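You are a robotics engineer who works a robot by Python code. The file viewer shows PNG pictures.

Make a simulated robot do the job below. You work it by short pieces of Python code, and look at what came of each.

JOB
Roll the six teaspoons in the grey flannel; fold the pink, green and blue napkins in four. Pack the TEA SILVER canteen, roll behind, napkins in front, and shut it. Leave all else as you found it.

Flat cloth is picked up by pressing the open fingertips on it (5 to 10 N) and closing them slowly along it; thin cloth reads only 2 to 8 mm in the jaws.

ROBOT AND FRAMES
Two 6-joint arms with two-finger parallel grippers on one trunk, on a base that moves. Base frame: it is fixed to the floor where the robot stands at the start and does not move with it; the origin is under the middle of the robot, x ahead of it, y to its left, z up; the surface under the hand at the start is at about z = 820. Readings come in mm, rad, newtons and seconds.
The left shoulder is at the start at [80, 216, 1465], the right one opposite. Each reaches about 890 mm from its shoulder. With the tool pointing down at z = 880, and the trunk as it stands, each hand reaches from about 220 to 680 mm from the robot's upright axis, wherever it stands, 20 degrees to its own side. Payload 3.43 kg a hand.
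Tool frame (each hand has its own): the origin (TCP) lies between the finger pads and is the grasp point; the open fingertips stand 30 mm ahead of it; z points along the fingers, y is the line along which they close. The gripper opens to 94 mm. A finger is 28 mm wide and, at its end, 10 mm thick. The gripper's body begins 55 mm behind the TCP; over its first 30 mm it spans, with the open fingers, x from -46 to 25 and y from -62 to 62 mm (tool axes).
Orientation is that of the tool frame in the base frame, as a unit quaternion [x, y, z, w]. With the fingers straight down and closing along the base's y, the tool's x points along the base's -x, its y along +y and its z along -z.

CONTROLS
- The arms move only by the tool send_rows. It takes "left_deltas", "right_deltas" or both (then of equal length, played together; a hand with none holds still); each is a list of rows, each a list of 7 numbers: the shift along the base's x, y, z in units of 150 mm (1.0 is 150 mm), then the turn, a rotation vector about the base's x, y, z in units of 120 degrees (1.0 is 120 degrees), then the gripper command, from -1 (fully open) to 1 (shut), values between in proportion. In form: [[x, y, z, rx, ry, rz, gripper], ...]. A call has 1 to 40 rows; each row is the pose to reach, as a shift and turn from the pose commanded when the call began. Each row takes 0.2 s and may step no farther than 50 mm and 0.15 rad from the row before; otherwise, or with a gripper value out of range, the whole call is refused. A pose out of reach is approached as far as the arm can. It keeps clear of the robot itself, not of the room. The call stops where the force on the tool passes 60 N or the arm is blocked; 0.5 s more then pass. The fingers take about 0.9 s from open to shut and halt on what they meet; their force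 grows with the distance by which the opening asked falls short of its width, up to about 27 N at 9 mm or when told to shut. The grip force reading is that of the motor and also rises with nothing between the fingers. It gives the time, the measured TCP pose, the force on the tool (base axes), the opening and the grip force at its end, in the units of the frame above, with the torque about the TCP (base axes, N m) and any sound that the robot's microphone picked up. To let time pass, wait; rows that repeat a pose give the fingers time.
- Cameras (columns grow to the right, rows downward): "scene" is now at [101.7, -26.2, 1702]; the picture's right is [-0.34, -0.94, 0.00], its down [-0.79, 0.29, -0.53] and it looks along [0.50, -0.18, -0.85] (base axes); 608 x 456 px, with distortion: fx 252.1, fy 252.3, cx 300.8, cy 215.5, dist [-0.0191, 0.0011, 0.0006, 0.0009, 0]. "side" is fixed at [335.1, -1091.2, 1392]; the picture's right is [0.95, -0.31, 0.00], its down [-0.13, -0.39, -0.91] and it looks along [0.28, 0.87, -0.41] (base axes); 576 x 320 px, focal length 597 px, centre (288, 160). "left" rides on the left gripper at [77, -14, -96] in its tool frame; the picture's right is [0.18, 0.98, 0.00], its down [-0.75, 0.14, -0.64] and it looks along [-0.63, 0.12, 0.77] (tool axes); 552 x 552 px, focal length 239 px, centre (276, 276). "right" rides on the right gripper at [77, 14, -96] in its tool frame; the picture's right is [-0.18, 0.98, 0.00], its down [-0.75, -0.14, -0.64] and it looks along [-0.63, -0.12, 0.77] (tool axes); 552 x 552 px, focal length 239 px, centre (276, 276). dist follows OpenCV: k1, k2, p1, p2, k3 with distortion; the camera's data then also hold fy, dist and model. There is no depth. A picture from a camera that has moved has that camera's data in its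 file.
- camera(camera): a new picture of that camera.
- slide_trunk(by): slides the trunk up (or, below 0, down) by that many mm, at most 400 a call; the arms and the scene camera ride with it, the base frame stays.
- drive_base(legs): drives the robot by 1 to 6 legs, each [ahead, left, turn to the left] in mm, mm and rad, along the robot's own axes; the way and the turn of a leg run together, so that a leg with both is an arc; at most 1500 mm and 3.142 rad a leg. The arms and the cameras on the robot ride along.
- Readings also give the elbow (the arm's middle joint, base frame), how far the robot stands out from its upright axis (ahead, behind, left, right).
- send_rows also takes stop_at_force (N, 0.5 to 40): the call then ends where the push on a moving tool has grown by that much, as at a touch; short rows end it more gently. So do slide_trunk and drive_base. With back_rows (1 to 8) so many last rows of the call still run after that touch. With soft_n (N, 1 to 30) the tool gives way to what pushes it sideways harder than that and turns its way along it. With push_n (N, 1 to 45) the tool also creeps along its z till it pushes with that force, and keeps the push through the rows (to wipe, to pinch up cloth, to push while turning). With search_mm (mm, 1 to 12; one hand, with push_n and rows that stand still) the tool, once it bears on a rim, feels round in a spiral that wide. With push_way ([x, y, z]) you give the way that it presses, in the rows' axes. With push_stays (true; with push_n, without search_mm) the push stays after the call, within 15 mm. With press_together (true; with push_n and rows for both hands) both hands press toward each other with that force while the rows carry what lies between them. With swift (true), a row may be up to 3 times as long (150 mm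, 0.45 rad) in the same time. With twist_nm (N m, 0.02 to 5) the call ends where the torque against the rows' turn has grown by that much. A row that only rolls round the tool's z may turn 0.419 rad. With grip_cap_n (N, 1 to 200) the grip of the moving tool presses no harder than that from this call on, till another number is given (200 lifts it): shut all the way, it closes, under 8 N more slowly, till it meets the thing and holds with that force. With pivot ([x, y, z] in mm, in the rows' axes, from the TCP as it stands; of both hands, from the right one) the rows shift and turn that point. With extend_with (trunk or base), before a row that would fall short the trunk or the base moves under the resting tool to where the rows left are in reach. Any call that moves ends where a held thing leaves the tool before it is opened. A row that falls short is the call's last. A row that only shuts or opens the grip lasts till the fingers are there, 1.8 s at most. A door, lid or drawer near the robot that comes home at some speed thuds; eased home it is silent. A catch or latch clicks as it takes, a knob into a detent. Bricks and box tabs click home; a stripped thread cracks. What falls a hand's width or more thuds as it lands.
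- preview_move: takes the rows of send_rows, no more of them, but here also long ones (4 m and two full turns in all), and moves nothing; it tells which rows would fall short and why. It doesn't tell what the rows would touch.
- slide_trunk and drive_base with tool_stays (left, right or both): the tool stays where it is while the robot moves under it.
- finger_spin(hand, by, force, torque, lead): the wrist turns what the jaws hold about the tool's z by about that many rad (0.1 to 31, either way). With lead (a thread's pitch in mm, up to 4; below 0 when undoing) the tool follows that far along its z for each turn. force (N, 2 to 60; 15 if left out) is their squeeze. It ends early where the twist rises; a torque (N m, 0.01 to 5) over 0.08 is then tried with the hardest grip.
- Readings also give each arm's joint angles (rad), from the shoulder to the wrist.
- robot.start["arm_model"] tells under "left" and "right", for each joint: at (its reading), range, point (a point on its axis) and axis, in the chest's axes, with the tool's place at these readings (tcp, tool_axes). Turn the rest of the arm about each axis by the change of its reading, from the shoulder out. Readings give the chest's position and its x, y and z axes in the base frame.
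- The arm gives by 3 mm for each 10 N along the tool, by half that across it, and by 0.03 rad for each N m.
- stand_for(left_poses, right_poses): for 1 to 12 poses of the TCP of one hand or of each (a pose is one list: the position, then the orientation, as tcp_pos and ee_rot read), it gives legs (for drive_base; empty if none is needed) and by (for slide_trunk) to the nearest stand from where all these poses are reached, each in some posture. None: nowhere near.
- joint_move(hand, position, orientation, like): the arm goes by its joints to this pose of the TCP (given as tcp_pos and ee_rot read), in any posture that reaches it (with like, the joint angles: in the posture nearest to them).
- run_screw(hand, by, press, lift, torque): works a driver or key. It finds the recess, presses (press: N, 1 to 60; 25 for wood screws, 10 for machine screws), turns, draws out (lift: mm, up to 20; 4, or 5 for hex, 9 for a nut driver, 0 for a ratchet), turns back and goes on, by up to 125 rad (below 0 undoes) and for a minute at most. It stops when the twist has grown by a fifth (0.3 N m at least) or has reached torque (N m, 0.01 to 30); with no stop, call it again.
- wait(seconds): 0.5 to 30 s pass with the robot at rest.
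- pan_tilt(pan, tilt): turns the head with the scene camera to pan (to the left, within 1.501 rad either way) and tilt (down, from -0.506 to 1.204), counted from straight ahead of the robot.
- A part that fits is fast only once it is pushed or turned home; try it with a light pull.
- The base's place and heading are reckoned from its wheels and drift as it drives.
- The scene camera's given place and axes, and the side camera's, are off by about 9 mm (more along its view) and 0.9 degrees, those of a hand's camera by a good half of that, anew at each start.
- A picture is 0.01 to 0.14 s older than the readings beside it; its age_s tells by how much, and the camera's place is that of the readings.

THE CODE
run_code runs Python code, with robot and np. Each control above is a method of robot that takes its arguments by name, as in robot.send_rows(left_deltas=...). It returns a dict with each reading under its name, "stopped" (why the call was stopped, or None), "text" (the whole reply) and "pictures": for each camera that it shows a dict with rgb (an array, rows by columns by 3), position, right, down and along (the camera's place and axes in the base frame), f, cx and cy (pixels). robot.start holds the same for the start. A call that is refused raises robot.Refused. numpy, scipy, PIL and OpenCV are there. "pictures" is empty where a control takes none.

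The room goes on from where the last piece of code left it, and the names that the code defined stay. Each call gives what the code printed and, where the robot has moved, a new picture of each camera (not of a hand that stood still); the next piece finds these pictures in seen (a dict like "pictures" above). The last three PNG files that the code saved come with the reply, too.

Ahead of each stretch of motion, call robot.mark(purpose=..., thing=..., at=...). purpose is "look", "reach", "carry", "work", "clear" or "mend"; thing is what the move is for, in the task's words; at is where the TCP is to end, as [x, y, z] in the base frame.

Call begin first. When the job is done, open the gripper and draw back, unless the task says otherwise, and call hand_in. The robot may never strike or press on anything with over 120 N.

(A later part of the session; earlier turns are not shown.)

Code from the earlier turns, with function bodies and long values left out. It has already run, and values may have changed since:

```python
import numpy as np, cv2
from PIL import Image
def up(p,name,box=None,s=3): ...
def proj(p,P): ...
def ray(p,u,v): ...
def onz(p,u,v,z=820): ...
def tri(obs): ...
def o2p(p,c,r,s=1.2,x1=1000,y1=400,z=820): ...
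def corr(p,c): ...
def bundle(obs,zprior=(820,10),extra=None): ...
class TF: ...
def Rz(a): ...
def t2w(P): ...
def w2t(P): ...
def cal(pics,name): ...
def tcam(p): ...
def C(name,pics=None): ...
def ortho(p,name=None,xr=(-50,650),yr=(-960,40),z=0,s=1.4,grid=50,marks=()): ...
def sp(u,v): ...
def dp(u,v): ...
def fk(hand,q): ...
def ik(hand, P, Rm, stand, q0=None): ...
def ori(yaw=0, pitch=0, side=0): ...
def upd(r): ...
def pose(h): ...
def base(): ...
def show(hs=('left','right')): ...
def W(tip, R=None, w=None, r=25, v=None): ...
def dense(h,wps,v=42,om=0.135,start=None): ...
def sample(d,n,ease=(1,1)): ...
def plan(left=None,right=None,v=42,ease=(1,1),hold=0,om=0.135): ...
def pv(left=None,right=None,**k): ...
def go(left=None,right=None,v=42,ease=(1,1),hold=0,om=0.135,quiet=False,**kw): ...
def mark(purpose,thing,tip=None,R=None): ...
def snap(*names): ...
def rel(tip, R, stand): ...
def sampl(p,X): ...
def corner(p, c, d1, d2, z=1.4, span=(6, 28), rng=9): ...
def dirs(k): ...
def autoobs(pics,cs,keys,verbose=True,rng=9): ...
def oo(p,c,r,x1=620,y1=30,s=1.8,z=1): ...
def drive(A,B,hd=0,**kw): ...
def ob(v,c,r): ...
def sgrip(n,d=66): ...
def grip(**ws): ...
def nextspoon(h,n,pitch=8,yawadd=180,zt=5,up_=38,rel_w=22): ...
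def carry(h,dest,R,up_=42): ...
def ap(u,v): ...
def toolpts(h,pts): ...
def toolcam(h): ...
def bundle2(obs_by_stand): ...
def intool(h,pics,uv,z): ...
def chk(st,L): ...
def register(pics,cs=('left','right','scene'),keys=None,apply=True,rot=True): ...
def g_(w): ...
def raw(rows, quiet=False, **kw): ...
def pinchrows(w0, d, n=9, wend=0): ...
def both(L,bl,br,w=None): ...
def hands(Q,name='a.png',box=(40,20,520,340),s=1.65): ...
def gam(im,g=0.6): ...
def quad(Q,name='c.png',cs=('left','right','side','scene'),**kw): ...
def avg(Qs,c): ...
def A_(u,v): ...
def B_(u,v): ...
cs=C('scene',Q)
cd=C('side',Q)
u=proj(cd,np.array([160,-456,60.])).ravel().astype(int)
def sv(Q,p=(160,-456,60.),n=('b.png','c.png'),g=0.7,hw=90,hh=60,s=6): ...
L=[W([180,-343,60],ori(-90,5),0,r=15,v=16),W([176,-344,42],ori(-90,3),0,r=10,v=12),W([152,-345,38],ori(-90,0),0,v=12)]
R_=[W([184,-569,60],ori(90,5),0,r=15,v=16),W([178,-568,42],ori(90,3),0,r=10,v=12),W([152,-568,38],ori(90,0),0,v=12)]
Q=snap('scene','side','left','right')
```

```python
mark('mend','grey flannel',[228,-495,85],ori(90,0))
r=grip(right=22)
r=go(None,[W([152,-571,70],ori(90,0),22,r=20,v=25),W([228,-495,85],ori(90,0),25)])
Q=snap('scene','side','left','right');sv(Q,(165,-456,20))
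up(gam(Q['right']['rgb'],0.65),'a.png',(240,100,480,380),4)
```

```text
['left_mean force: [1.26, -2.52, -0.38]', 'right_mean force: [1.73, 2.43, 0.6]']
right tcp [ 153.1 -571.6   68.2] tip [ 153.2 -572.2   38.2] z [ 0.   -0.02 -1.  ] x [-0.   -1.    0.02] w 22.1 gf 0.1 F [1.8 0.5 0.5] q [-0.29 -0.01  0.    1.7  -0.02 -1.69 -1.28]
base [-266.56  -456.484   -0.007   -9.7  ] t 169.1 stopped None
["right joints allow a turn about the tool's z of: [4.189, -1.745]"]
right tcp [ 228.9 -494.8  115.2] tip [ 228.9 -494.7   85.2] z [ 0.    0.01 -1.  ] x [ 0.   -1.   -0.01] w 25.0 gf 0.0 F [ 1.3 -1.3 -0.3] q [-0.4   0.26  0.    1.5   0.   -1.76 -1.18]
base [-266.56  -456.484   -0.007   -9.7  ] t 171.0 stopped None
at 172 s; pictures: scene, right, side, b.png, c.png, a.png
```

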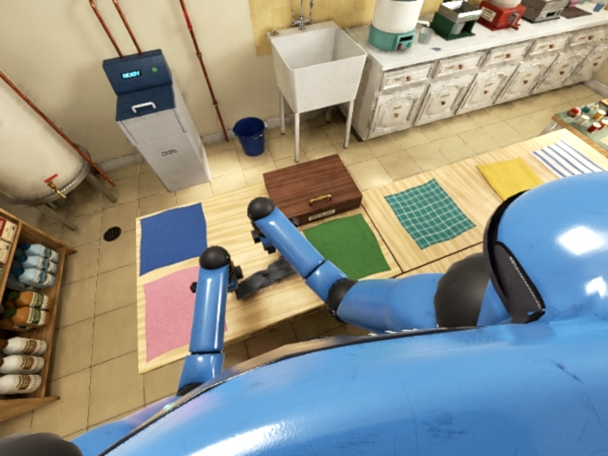

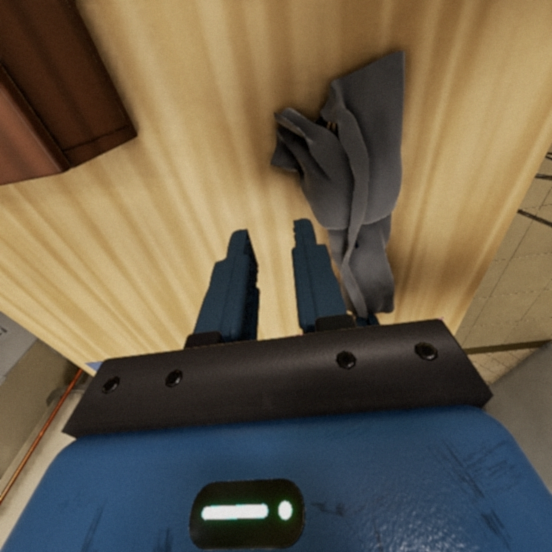

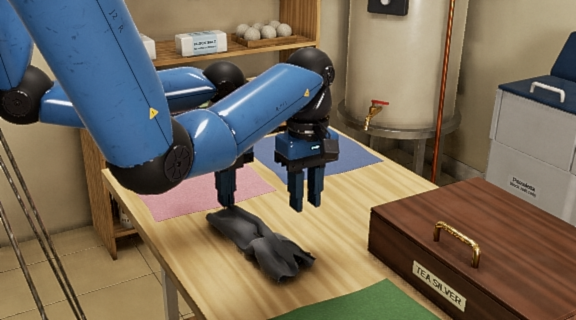

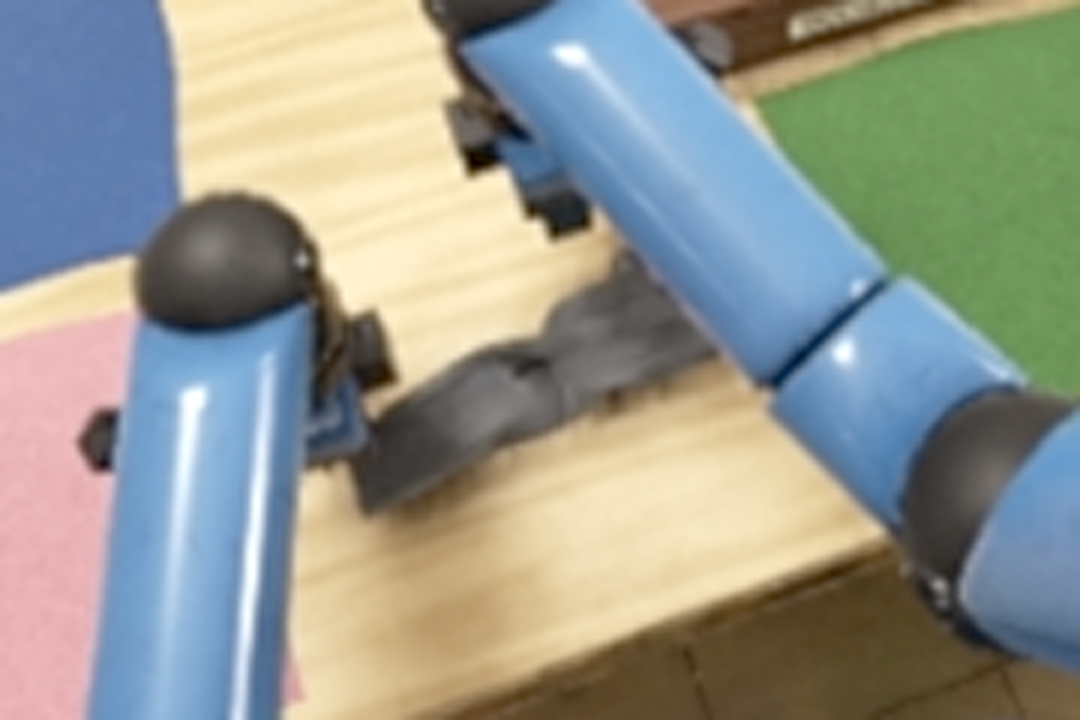

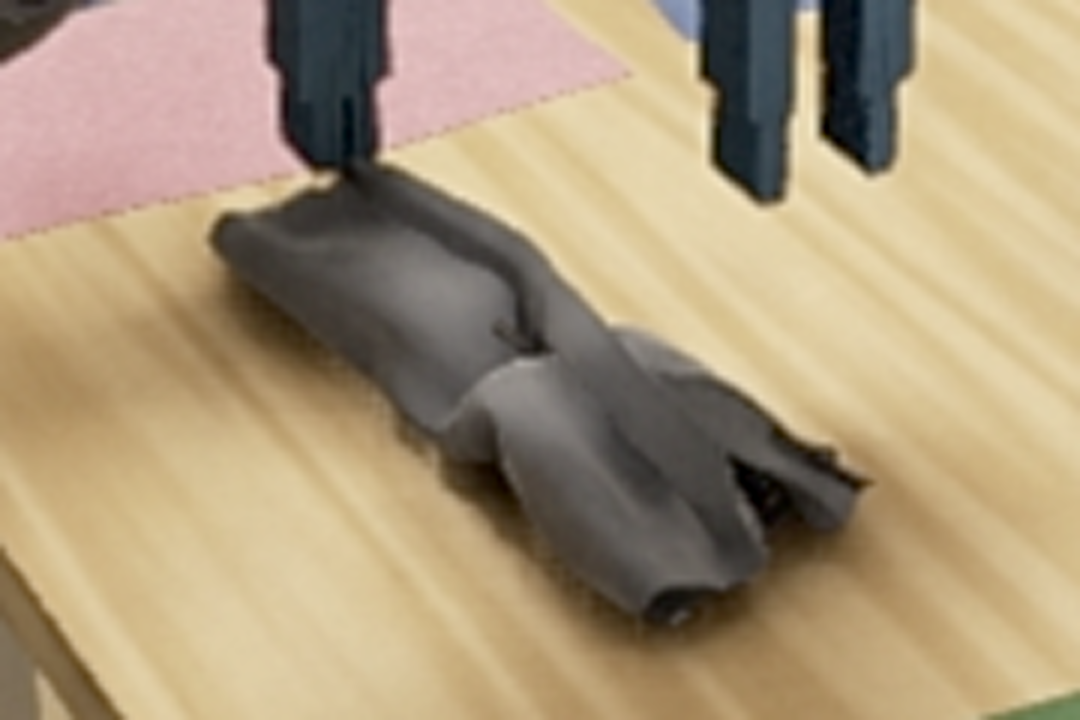

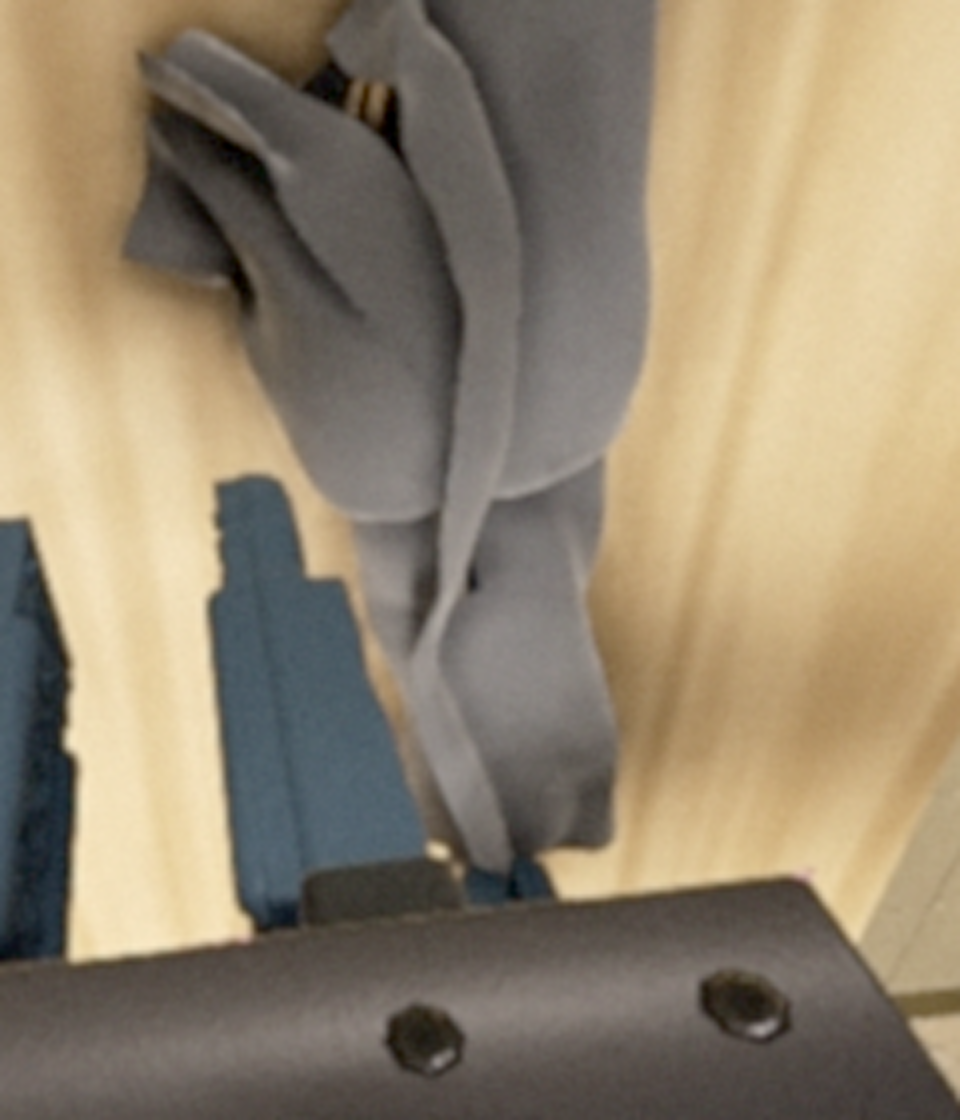

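```python
def snapn(n,*cams):
    Qs=[snap(*cams) for i in range(n)]
    Q=Qs[-1]
    out={c:dict(Q[c]) for c in cams}
    for c in cams: out[c]['rgb']=avg(Qs,c)
    return out
def enh(im,lo=15,hi=170,g=0.8):
    return (255*np.clip((im.astype(float)-lo)/(hi-lo),0,1)**g).astype(np.uint8)
Q=snapn(4,'scene','side','right')
A_=[enh(ortho(C(c,Q),None,(90,240),(-610,-310),15,3.5,25)) for c in ('right','side','scene')]
Image.fromarray(np.vstack(A_)).save('a.png')
up(enh(Q['right']['rgb'],15,150),'b.png',(255,40,425,330),5)
up(enh(Q['side']['rgb'],10,150),'c.png',(200,200,325,290),10)
```

```text
at 172 s; pictures: a.png, b.png, c.png
```

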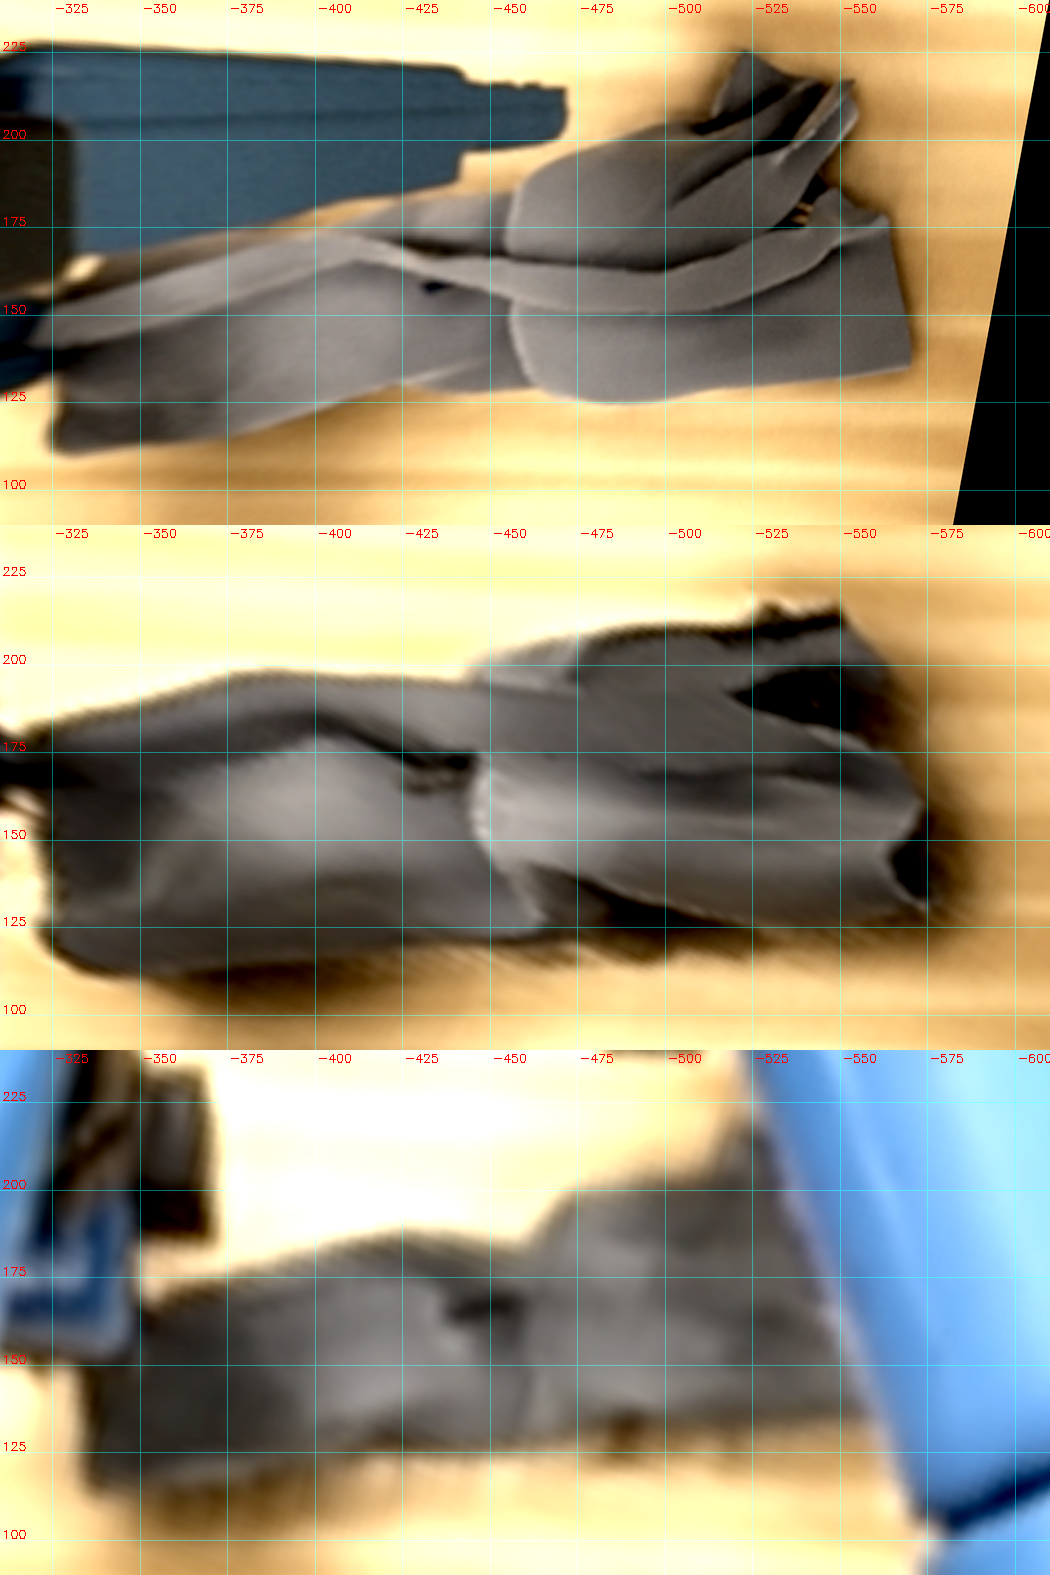

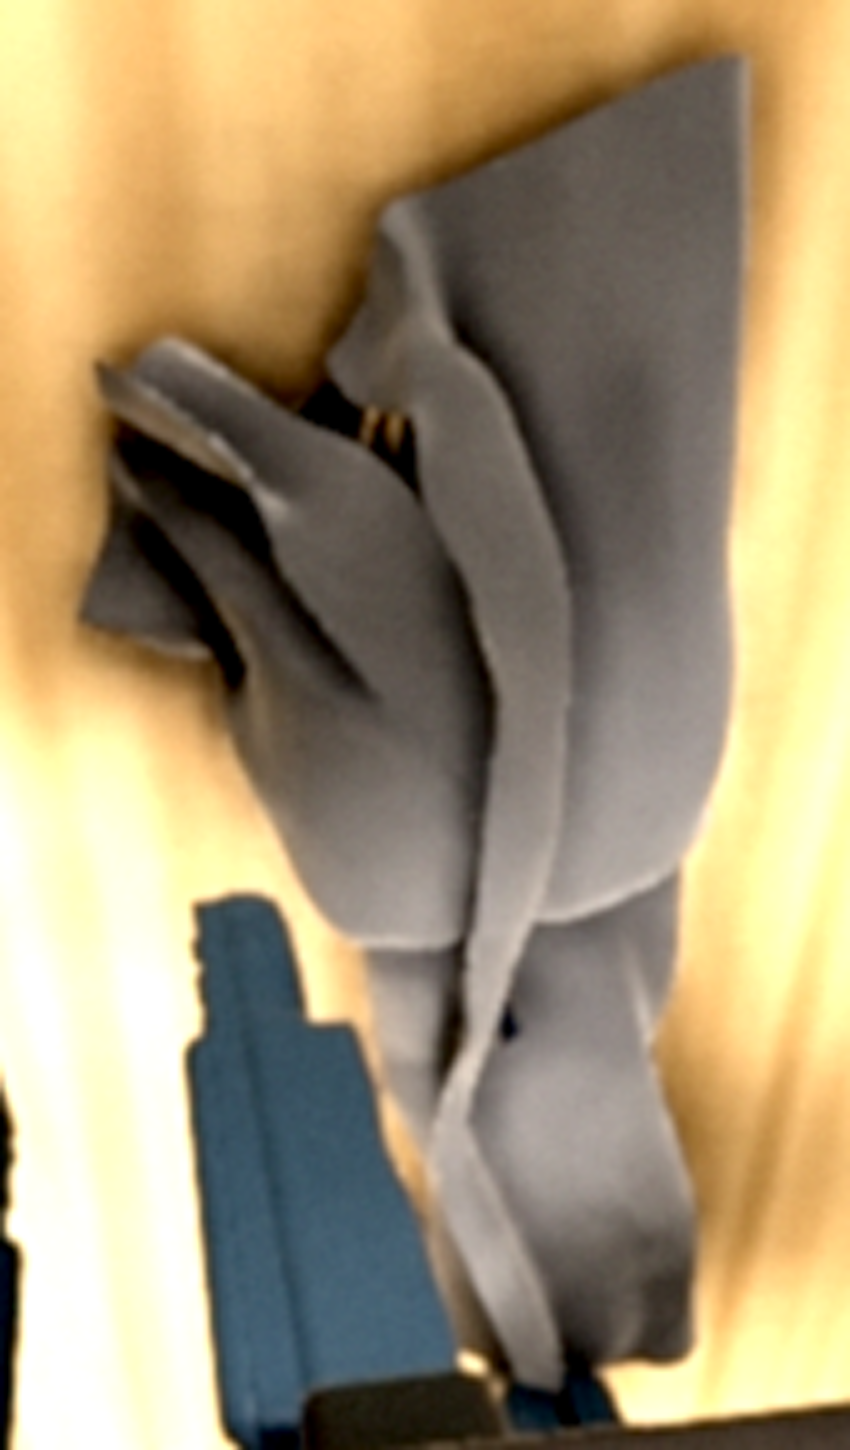

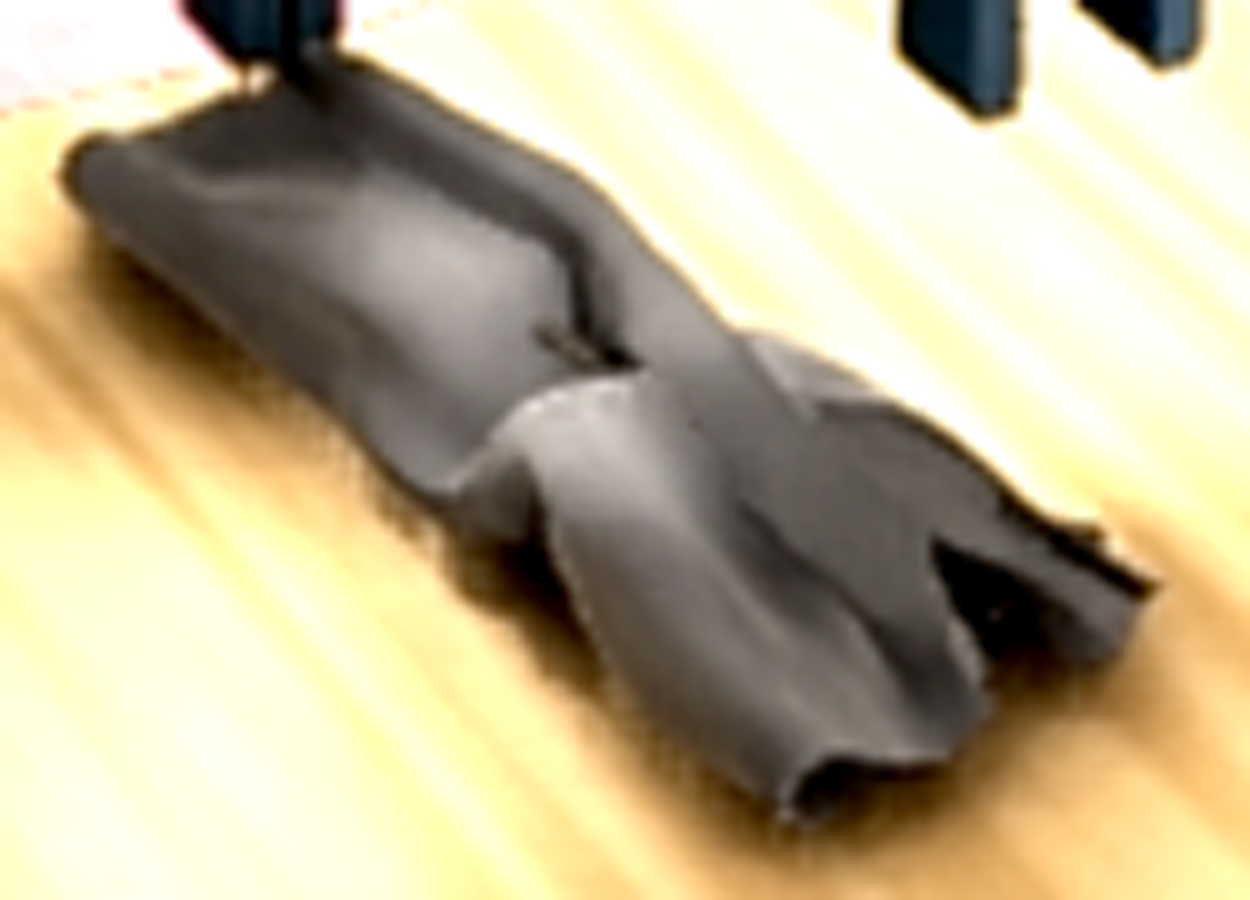

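```python
Rr=ori(122,0)
mark('mend','grey flannel',[213,-537,4],Rr)
Wr=[W([214,-537,45],Rr,34,r=15)]
r=pv(None,Wr+[W([214,-537,4],Rr,34)])
r=go(None,Wr)
Q=snapn(2,'scene','side','right')
up(enh(Q['right']['rgb'],15,170),'a.png',(170,60,420,330),4)
A_=[enh(ortho(C(c,Q),None,(140,260),(-610,-440),8,5,25)) for c in ('right','side')]
Image.fromarray(np.hstack(A_)).save('b.png')
```

```text
7 rows: every row is in reach
["right joints allow a turn about the tool's z of: [4.712, -1.047]"]
right tcp [ 214.1 -537.2   74.4] tip [ 214.  -537.2   44.4] z [-0. -0. -1.] x [ 0.53 -0.85  0.  ] w 35.1 gf 0.0 F [0.9 0.1 0.5] q [-0.32  0.18  0.    1.49  0.   -1.67 -1.81]
base [-266.56  -456.484   -0.007   -9.7  ] t 174.3 stopped None
at 176 s; pictures: scene, right, side, a.png, b.png
```

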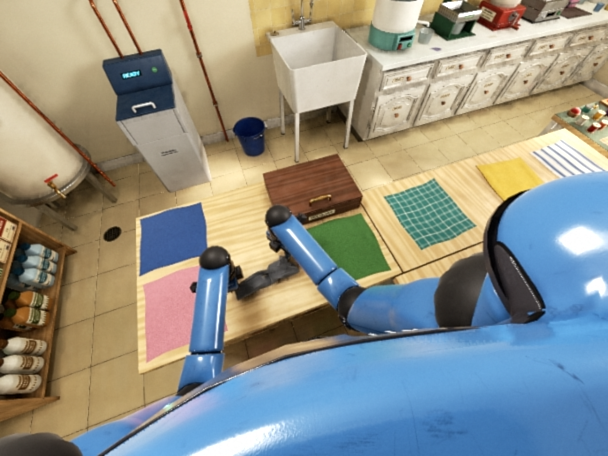

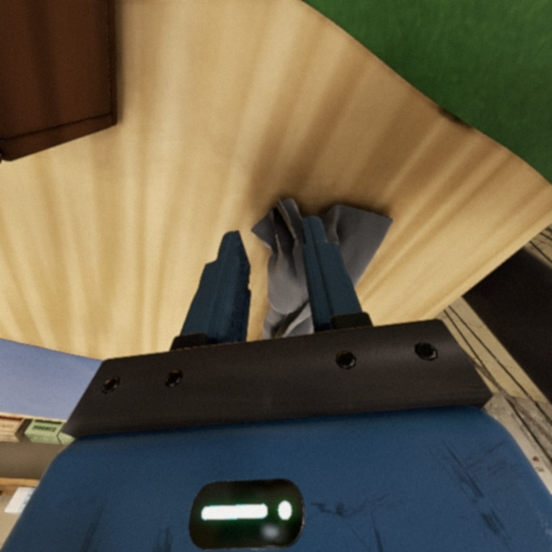

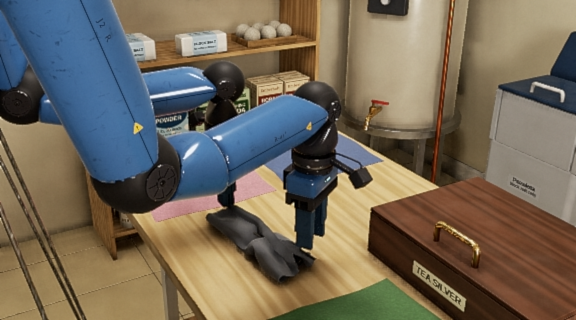

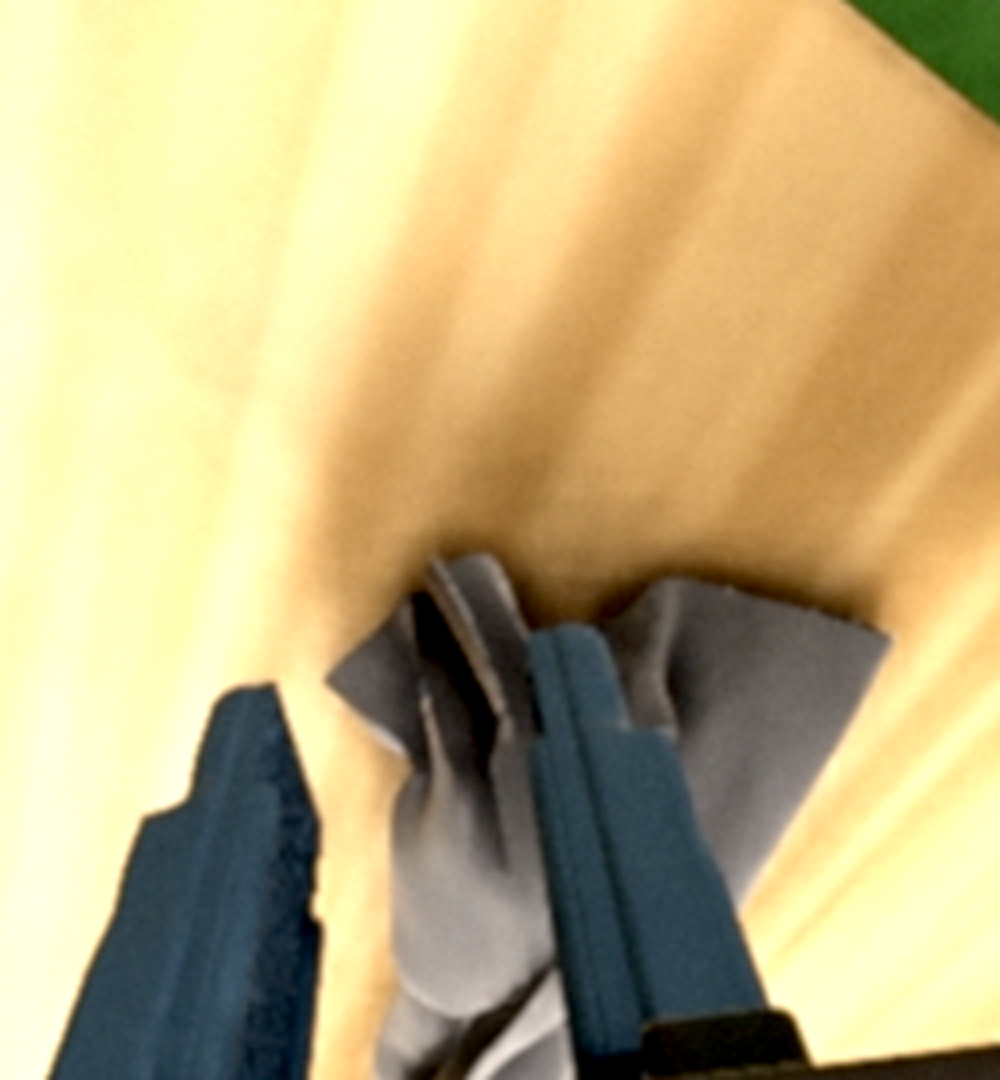

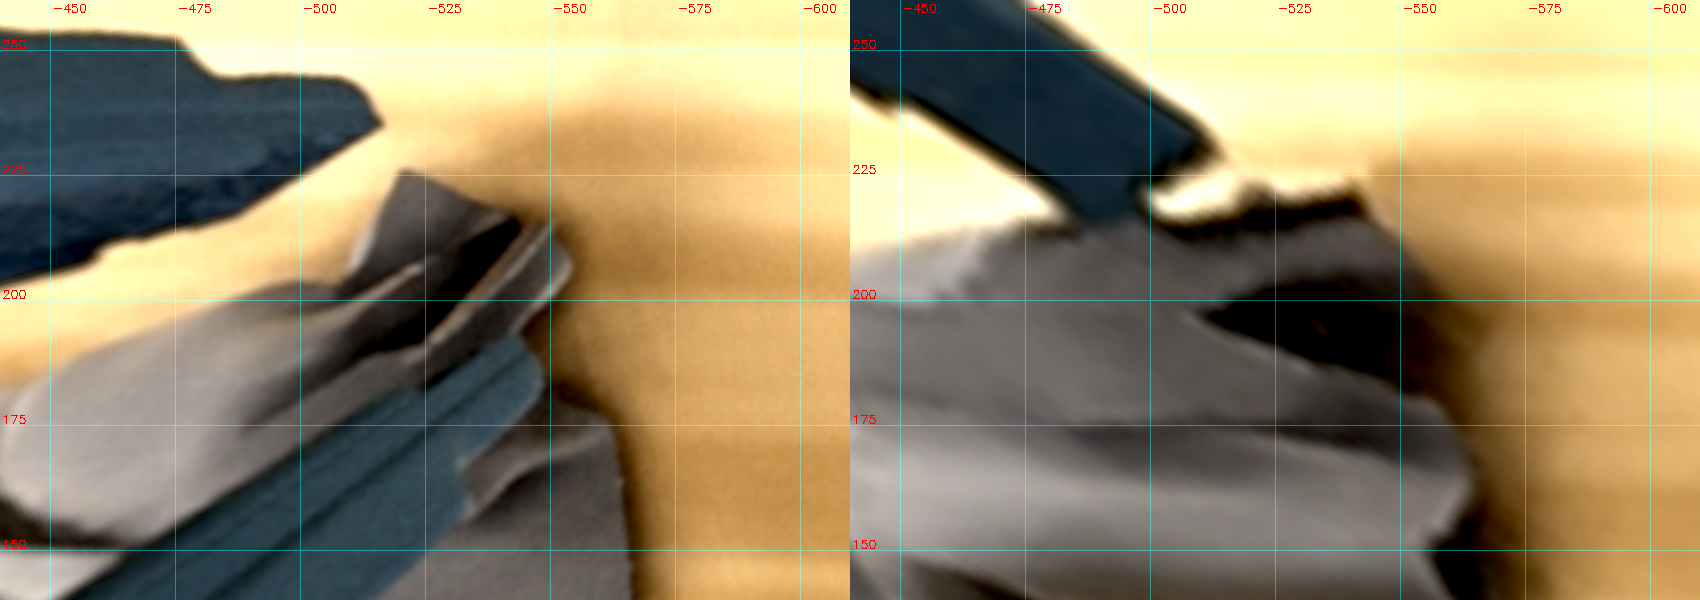

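```python
r=go(None,[W([212,-537,3.5],Rr,34)],stop_at_force=7)
r=grip(right=0,grip_cap_n=12)
Q=snapn(2,'scene','side','right')
up(enh(Q['right']['rgb'],15,170),'a.png',(170,100,420,340),4)
up(enh(Q['side']['rgb'],10,150),'c.png',(200,200,325,290),8)
```

```text
["right joints allow a turn about the tool's z of: [4.712, -1.047]"]
right tcp [ 211.2 -537.5   33.4] tip [ 211.1 -537.5    3.4] z [-0. -0. -1.] x [ 0.54 -0.84 -0.  ] w 34.1 gf 0.1 F [0.3 1.3 0.9] q [-0.32  0.18  0.    1.35  0.   -1.54 -1.82]
base [-266.56  -456.484   -0.007   -9.7  ] t 181.2 stopped None
['left_mean force: [0.89, -1.32, 0.22]', 'right_mean force: [0.71, 0.98, 0.11]']
right tcp [ 211.6 -537.1   33.7] tip [ 211.5 -537.2    3.7] z [-0. -0. -1.] x [ 0.54 -0.84  0.  ] w 2.9 gf 10.5 F [1.1 0.6 0. ] q [-0.32  0.18  0.    1.35 -0.   -1.54 -1.82]
base [-266.56  -456.484   -0.007   -9.7  ] t 183.9 stopped None
at 186 s; pictures: scene, right, side, a.png, c.png
```

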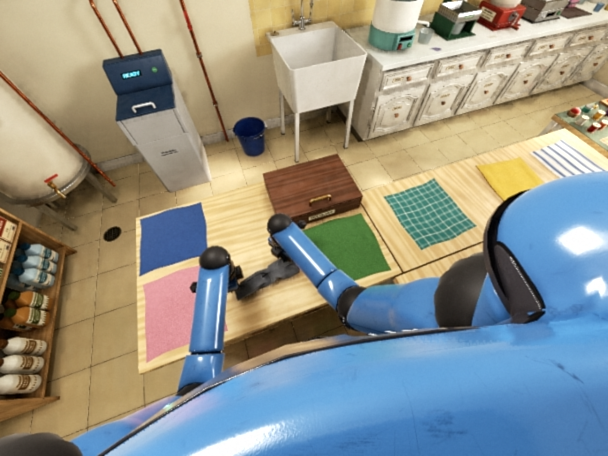

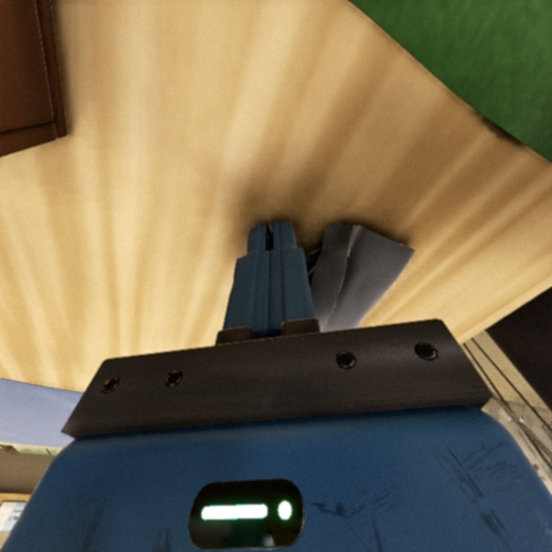

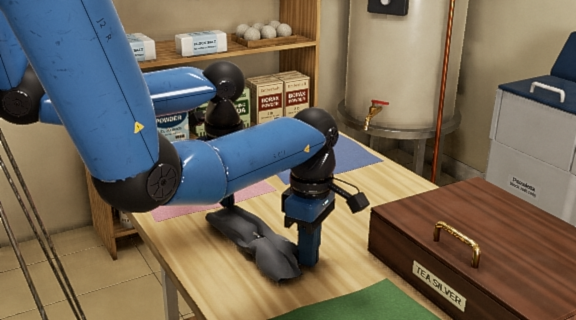

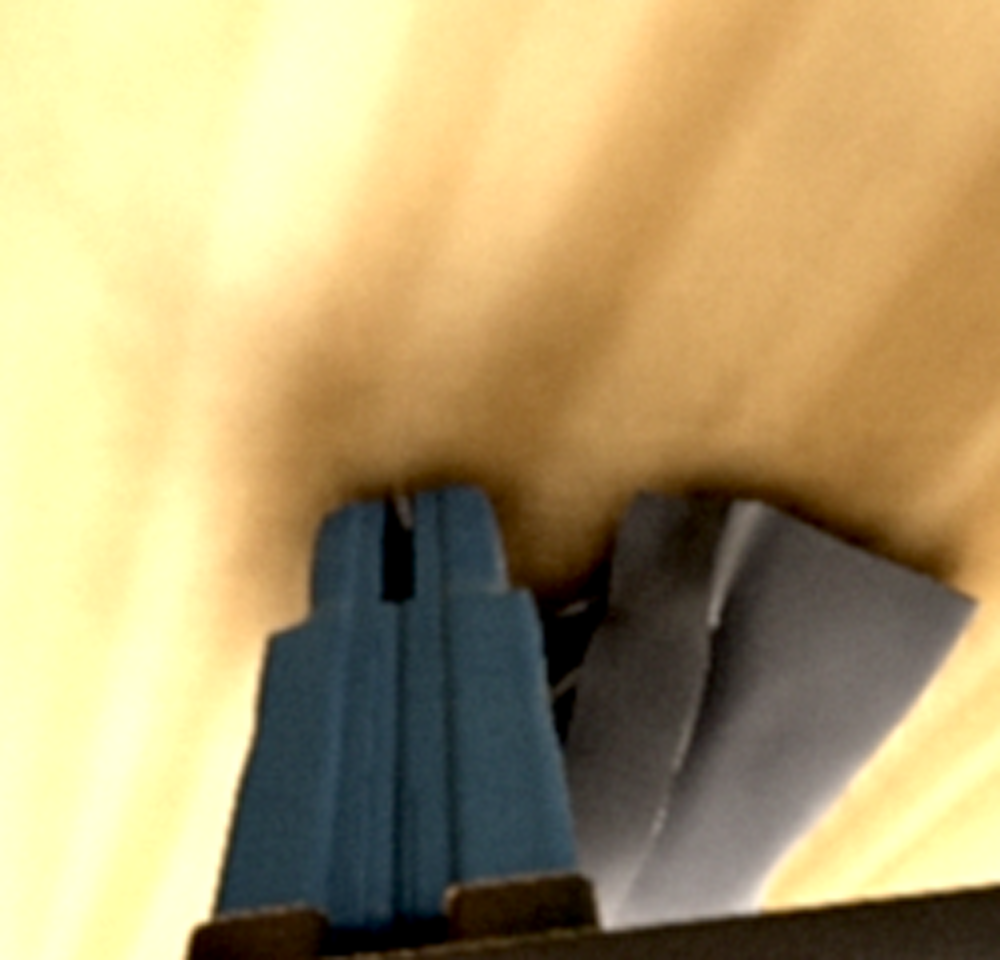

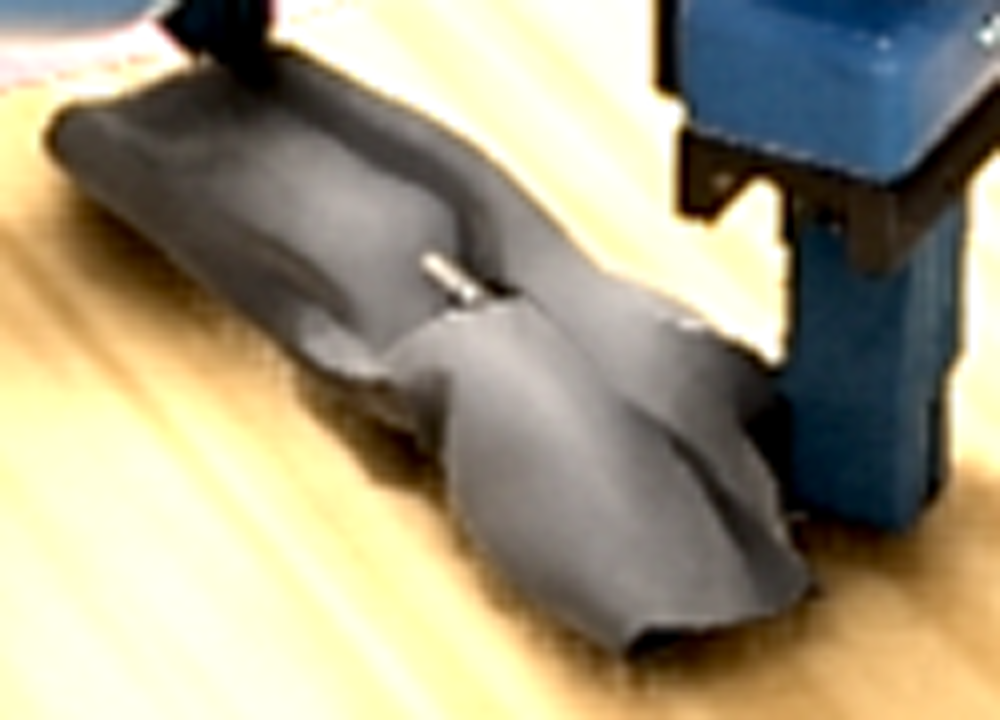

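```python
mark('mend','grey flannel',[258,-560,10],Rr)
r=go([W([125,-335,22],ori(-90,0),0)],[W([258,-560,10],Rr,0)],v=12,stop_at_force=9)
Q=snapn(2,'scene','side','right','left')
def look(Q,xr=(40,300),yr=(-610,-300),z=12,s=2.6,cs=('side','scene')):
    Image.fromarray(np.hstack([enh(ortho(C(c,Q),None,xr,yr,z,s,25),10,200) for c in cs])).save('b.png')
look(Q)
up(enh(Q['side']['rgb'],10,170),'c.png',(185,190,345,300),7)
hands(Q)
```

```text
["left joints allow a turn about the tool's z of: [1.745, -4.189]", "right joints allow a turn about the tool's z of: [4.887, -1.047]"]
left tcp [ 124.5 -334.5   52.2] tip [ 124.5 -334.6   22.2] z [-0. -0. -1.] x [-0.  1. -0.] w 1.8 gf 19.1 F [ 0.2 -0.6 -0.4] q [-0.3  -0.09  0.    1.73  0.   -1.64 -1.27]
right tcp [ 258.2 -560.1   39.7] tip [ 258.3 -560.     9.7] z [ 0.  0. -1.] x [ 0.53 -0.85 -0.  ] w 2.9 gf 10.4 F [-0.3  0.9 -0.2] q [-0.24  0.3   0.    1.22  0.   -1.51 -1.89]
base [-266.56  -456.484   -0.007   -9.7  ] t 189.1 stopped None
at 189 s; pictures: scene, right, left, side, b.png, c.png, a.png
```

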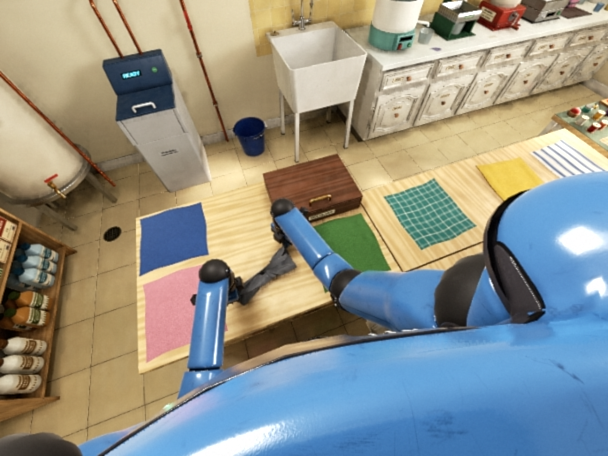

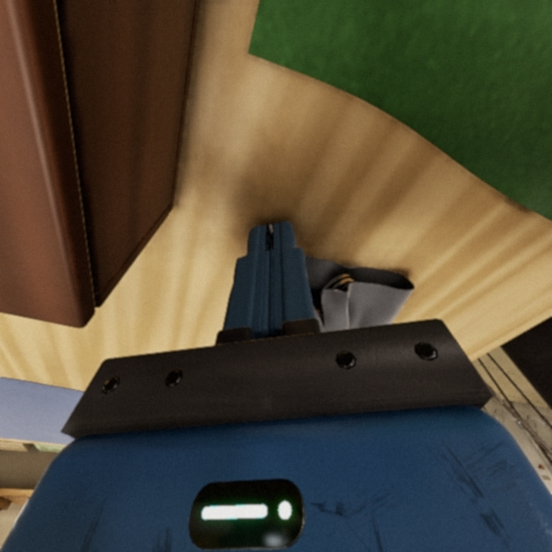

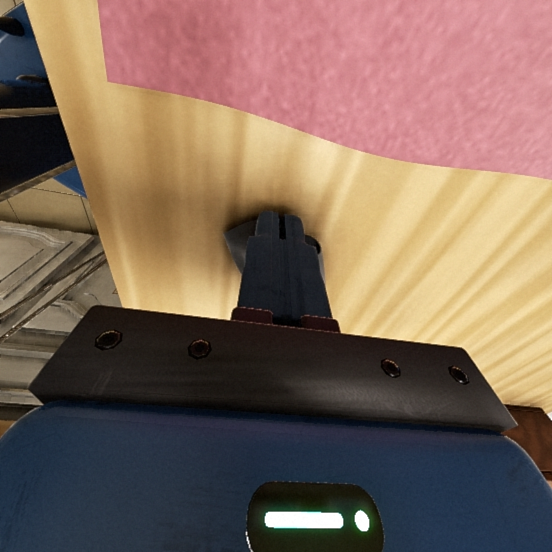

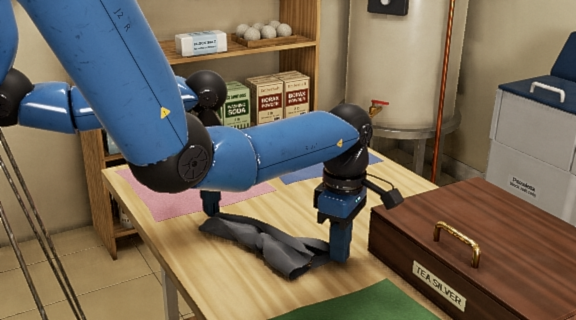

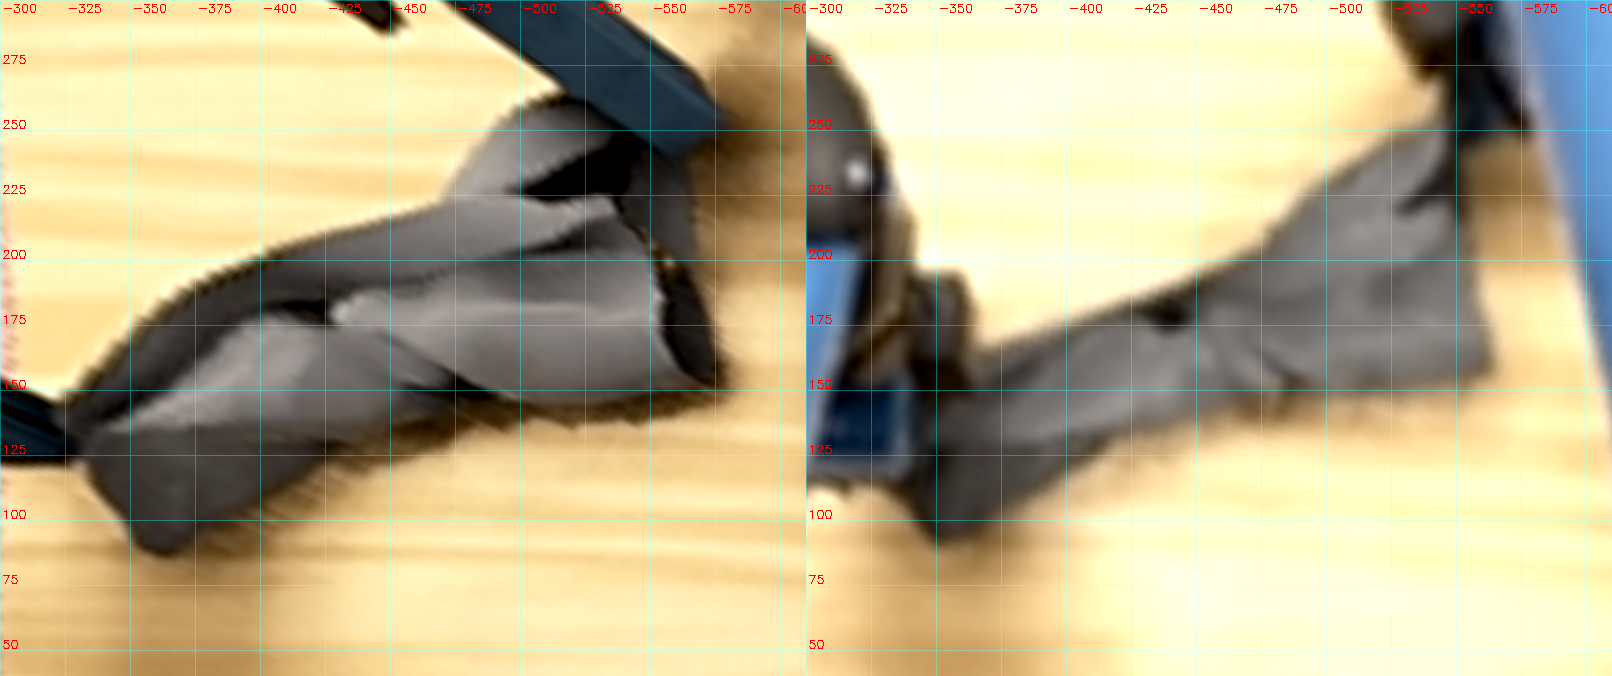

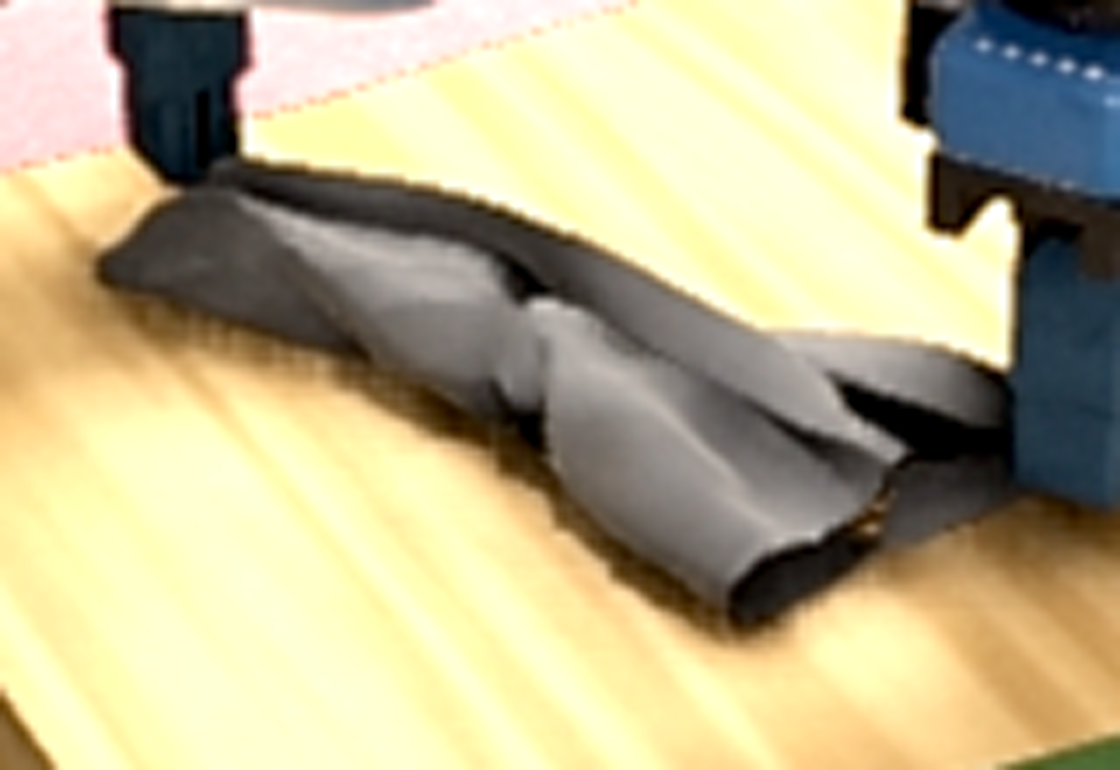

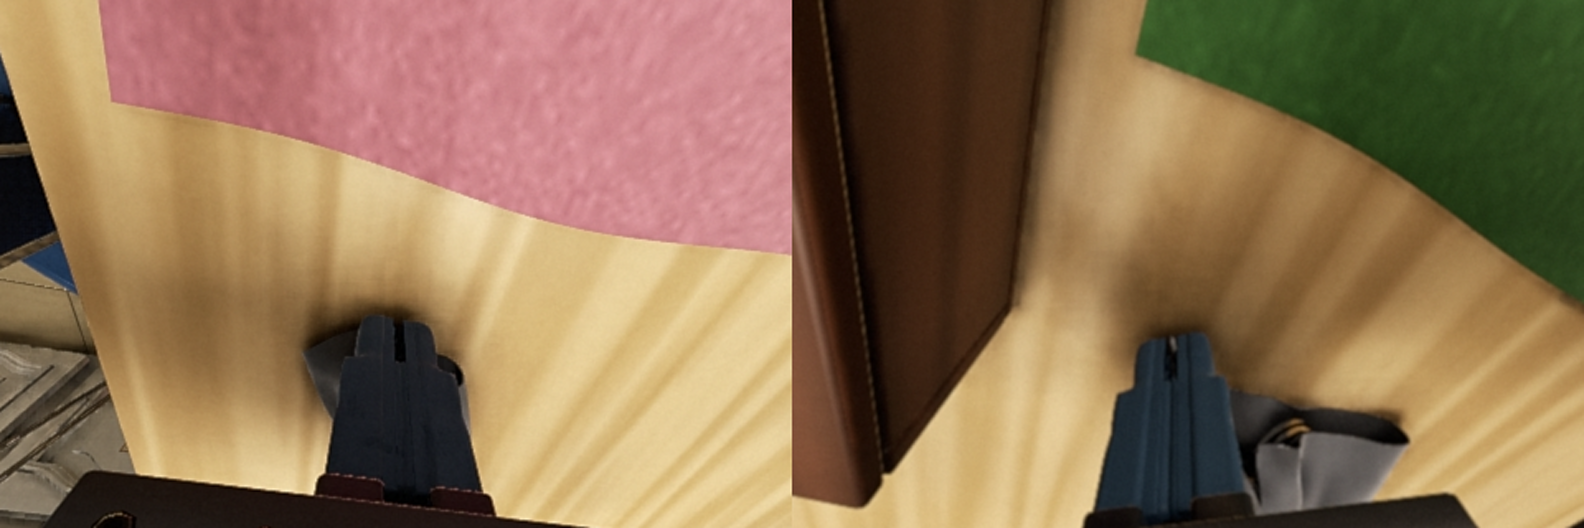

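```python
r=go([W([72,-322,22],ori(-90,0),0)],[W([275,-566,10],Rr,0)],v=12,stop_at_force=9)
Q=snapn(2,'scene','side','right','left')
look(Q)
up(enh(Q['side']['rgb'],10,170),'c.png',(175,190,345,300),7)
hands(Q)
```

```text
["left joints allow a turn about the tool's z of: [1.745, -4.189]", "right joints allow a turn about the tool's z of: [4.887, -1.047]"]
left tcp [  72.7 -322.2   51.6] tip [  72.7 -322.2   21.6] z [ 0. -0. -1.] x [ 0.01  1.   -0.  ] w 1.8 gf 19.6 F [ 2.5 -1.1 -0.3] q [-0.31 -0.23  0.    1.87  0.   -1.63 -1.26]
right tcp [ 274.5 -565.6   40.3] tip [ 274.5 -565.5   10.3] z [ 0.  0. -1.] x [ 0.53 -0.85 -0.  ] w 2.9 gf 10.3 F [-1.4  2.   0.8] q [-0.22  0.35  0.    1.15  0.   -1.49 -1.91]
base [-266.56  -456.484   -0.007   -9.7  ] t 191.8 stopped None
at 192 s; pictures: scene, right, left, side, b.png, c.png, a.png
```

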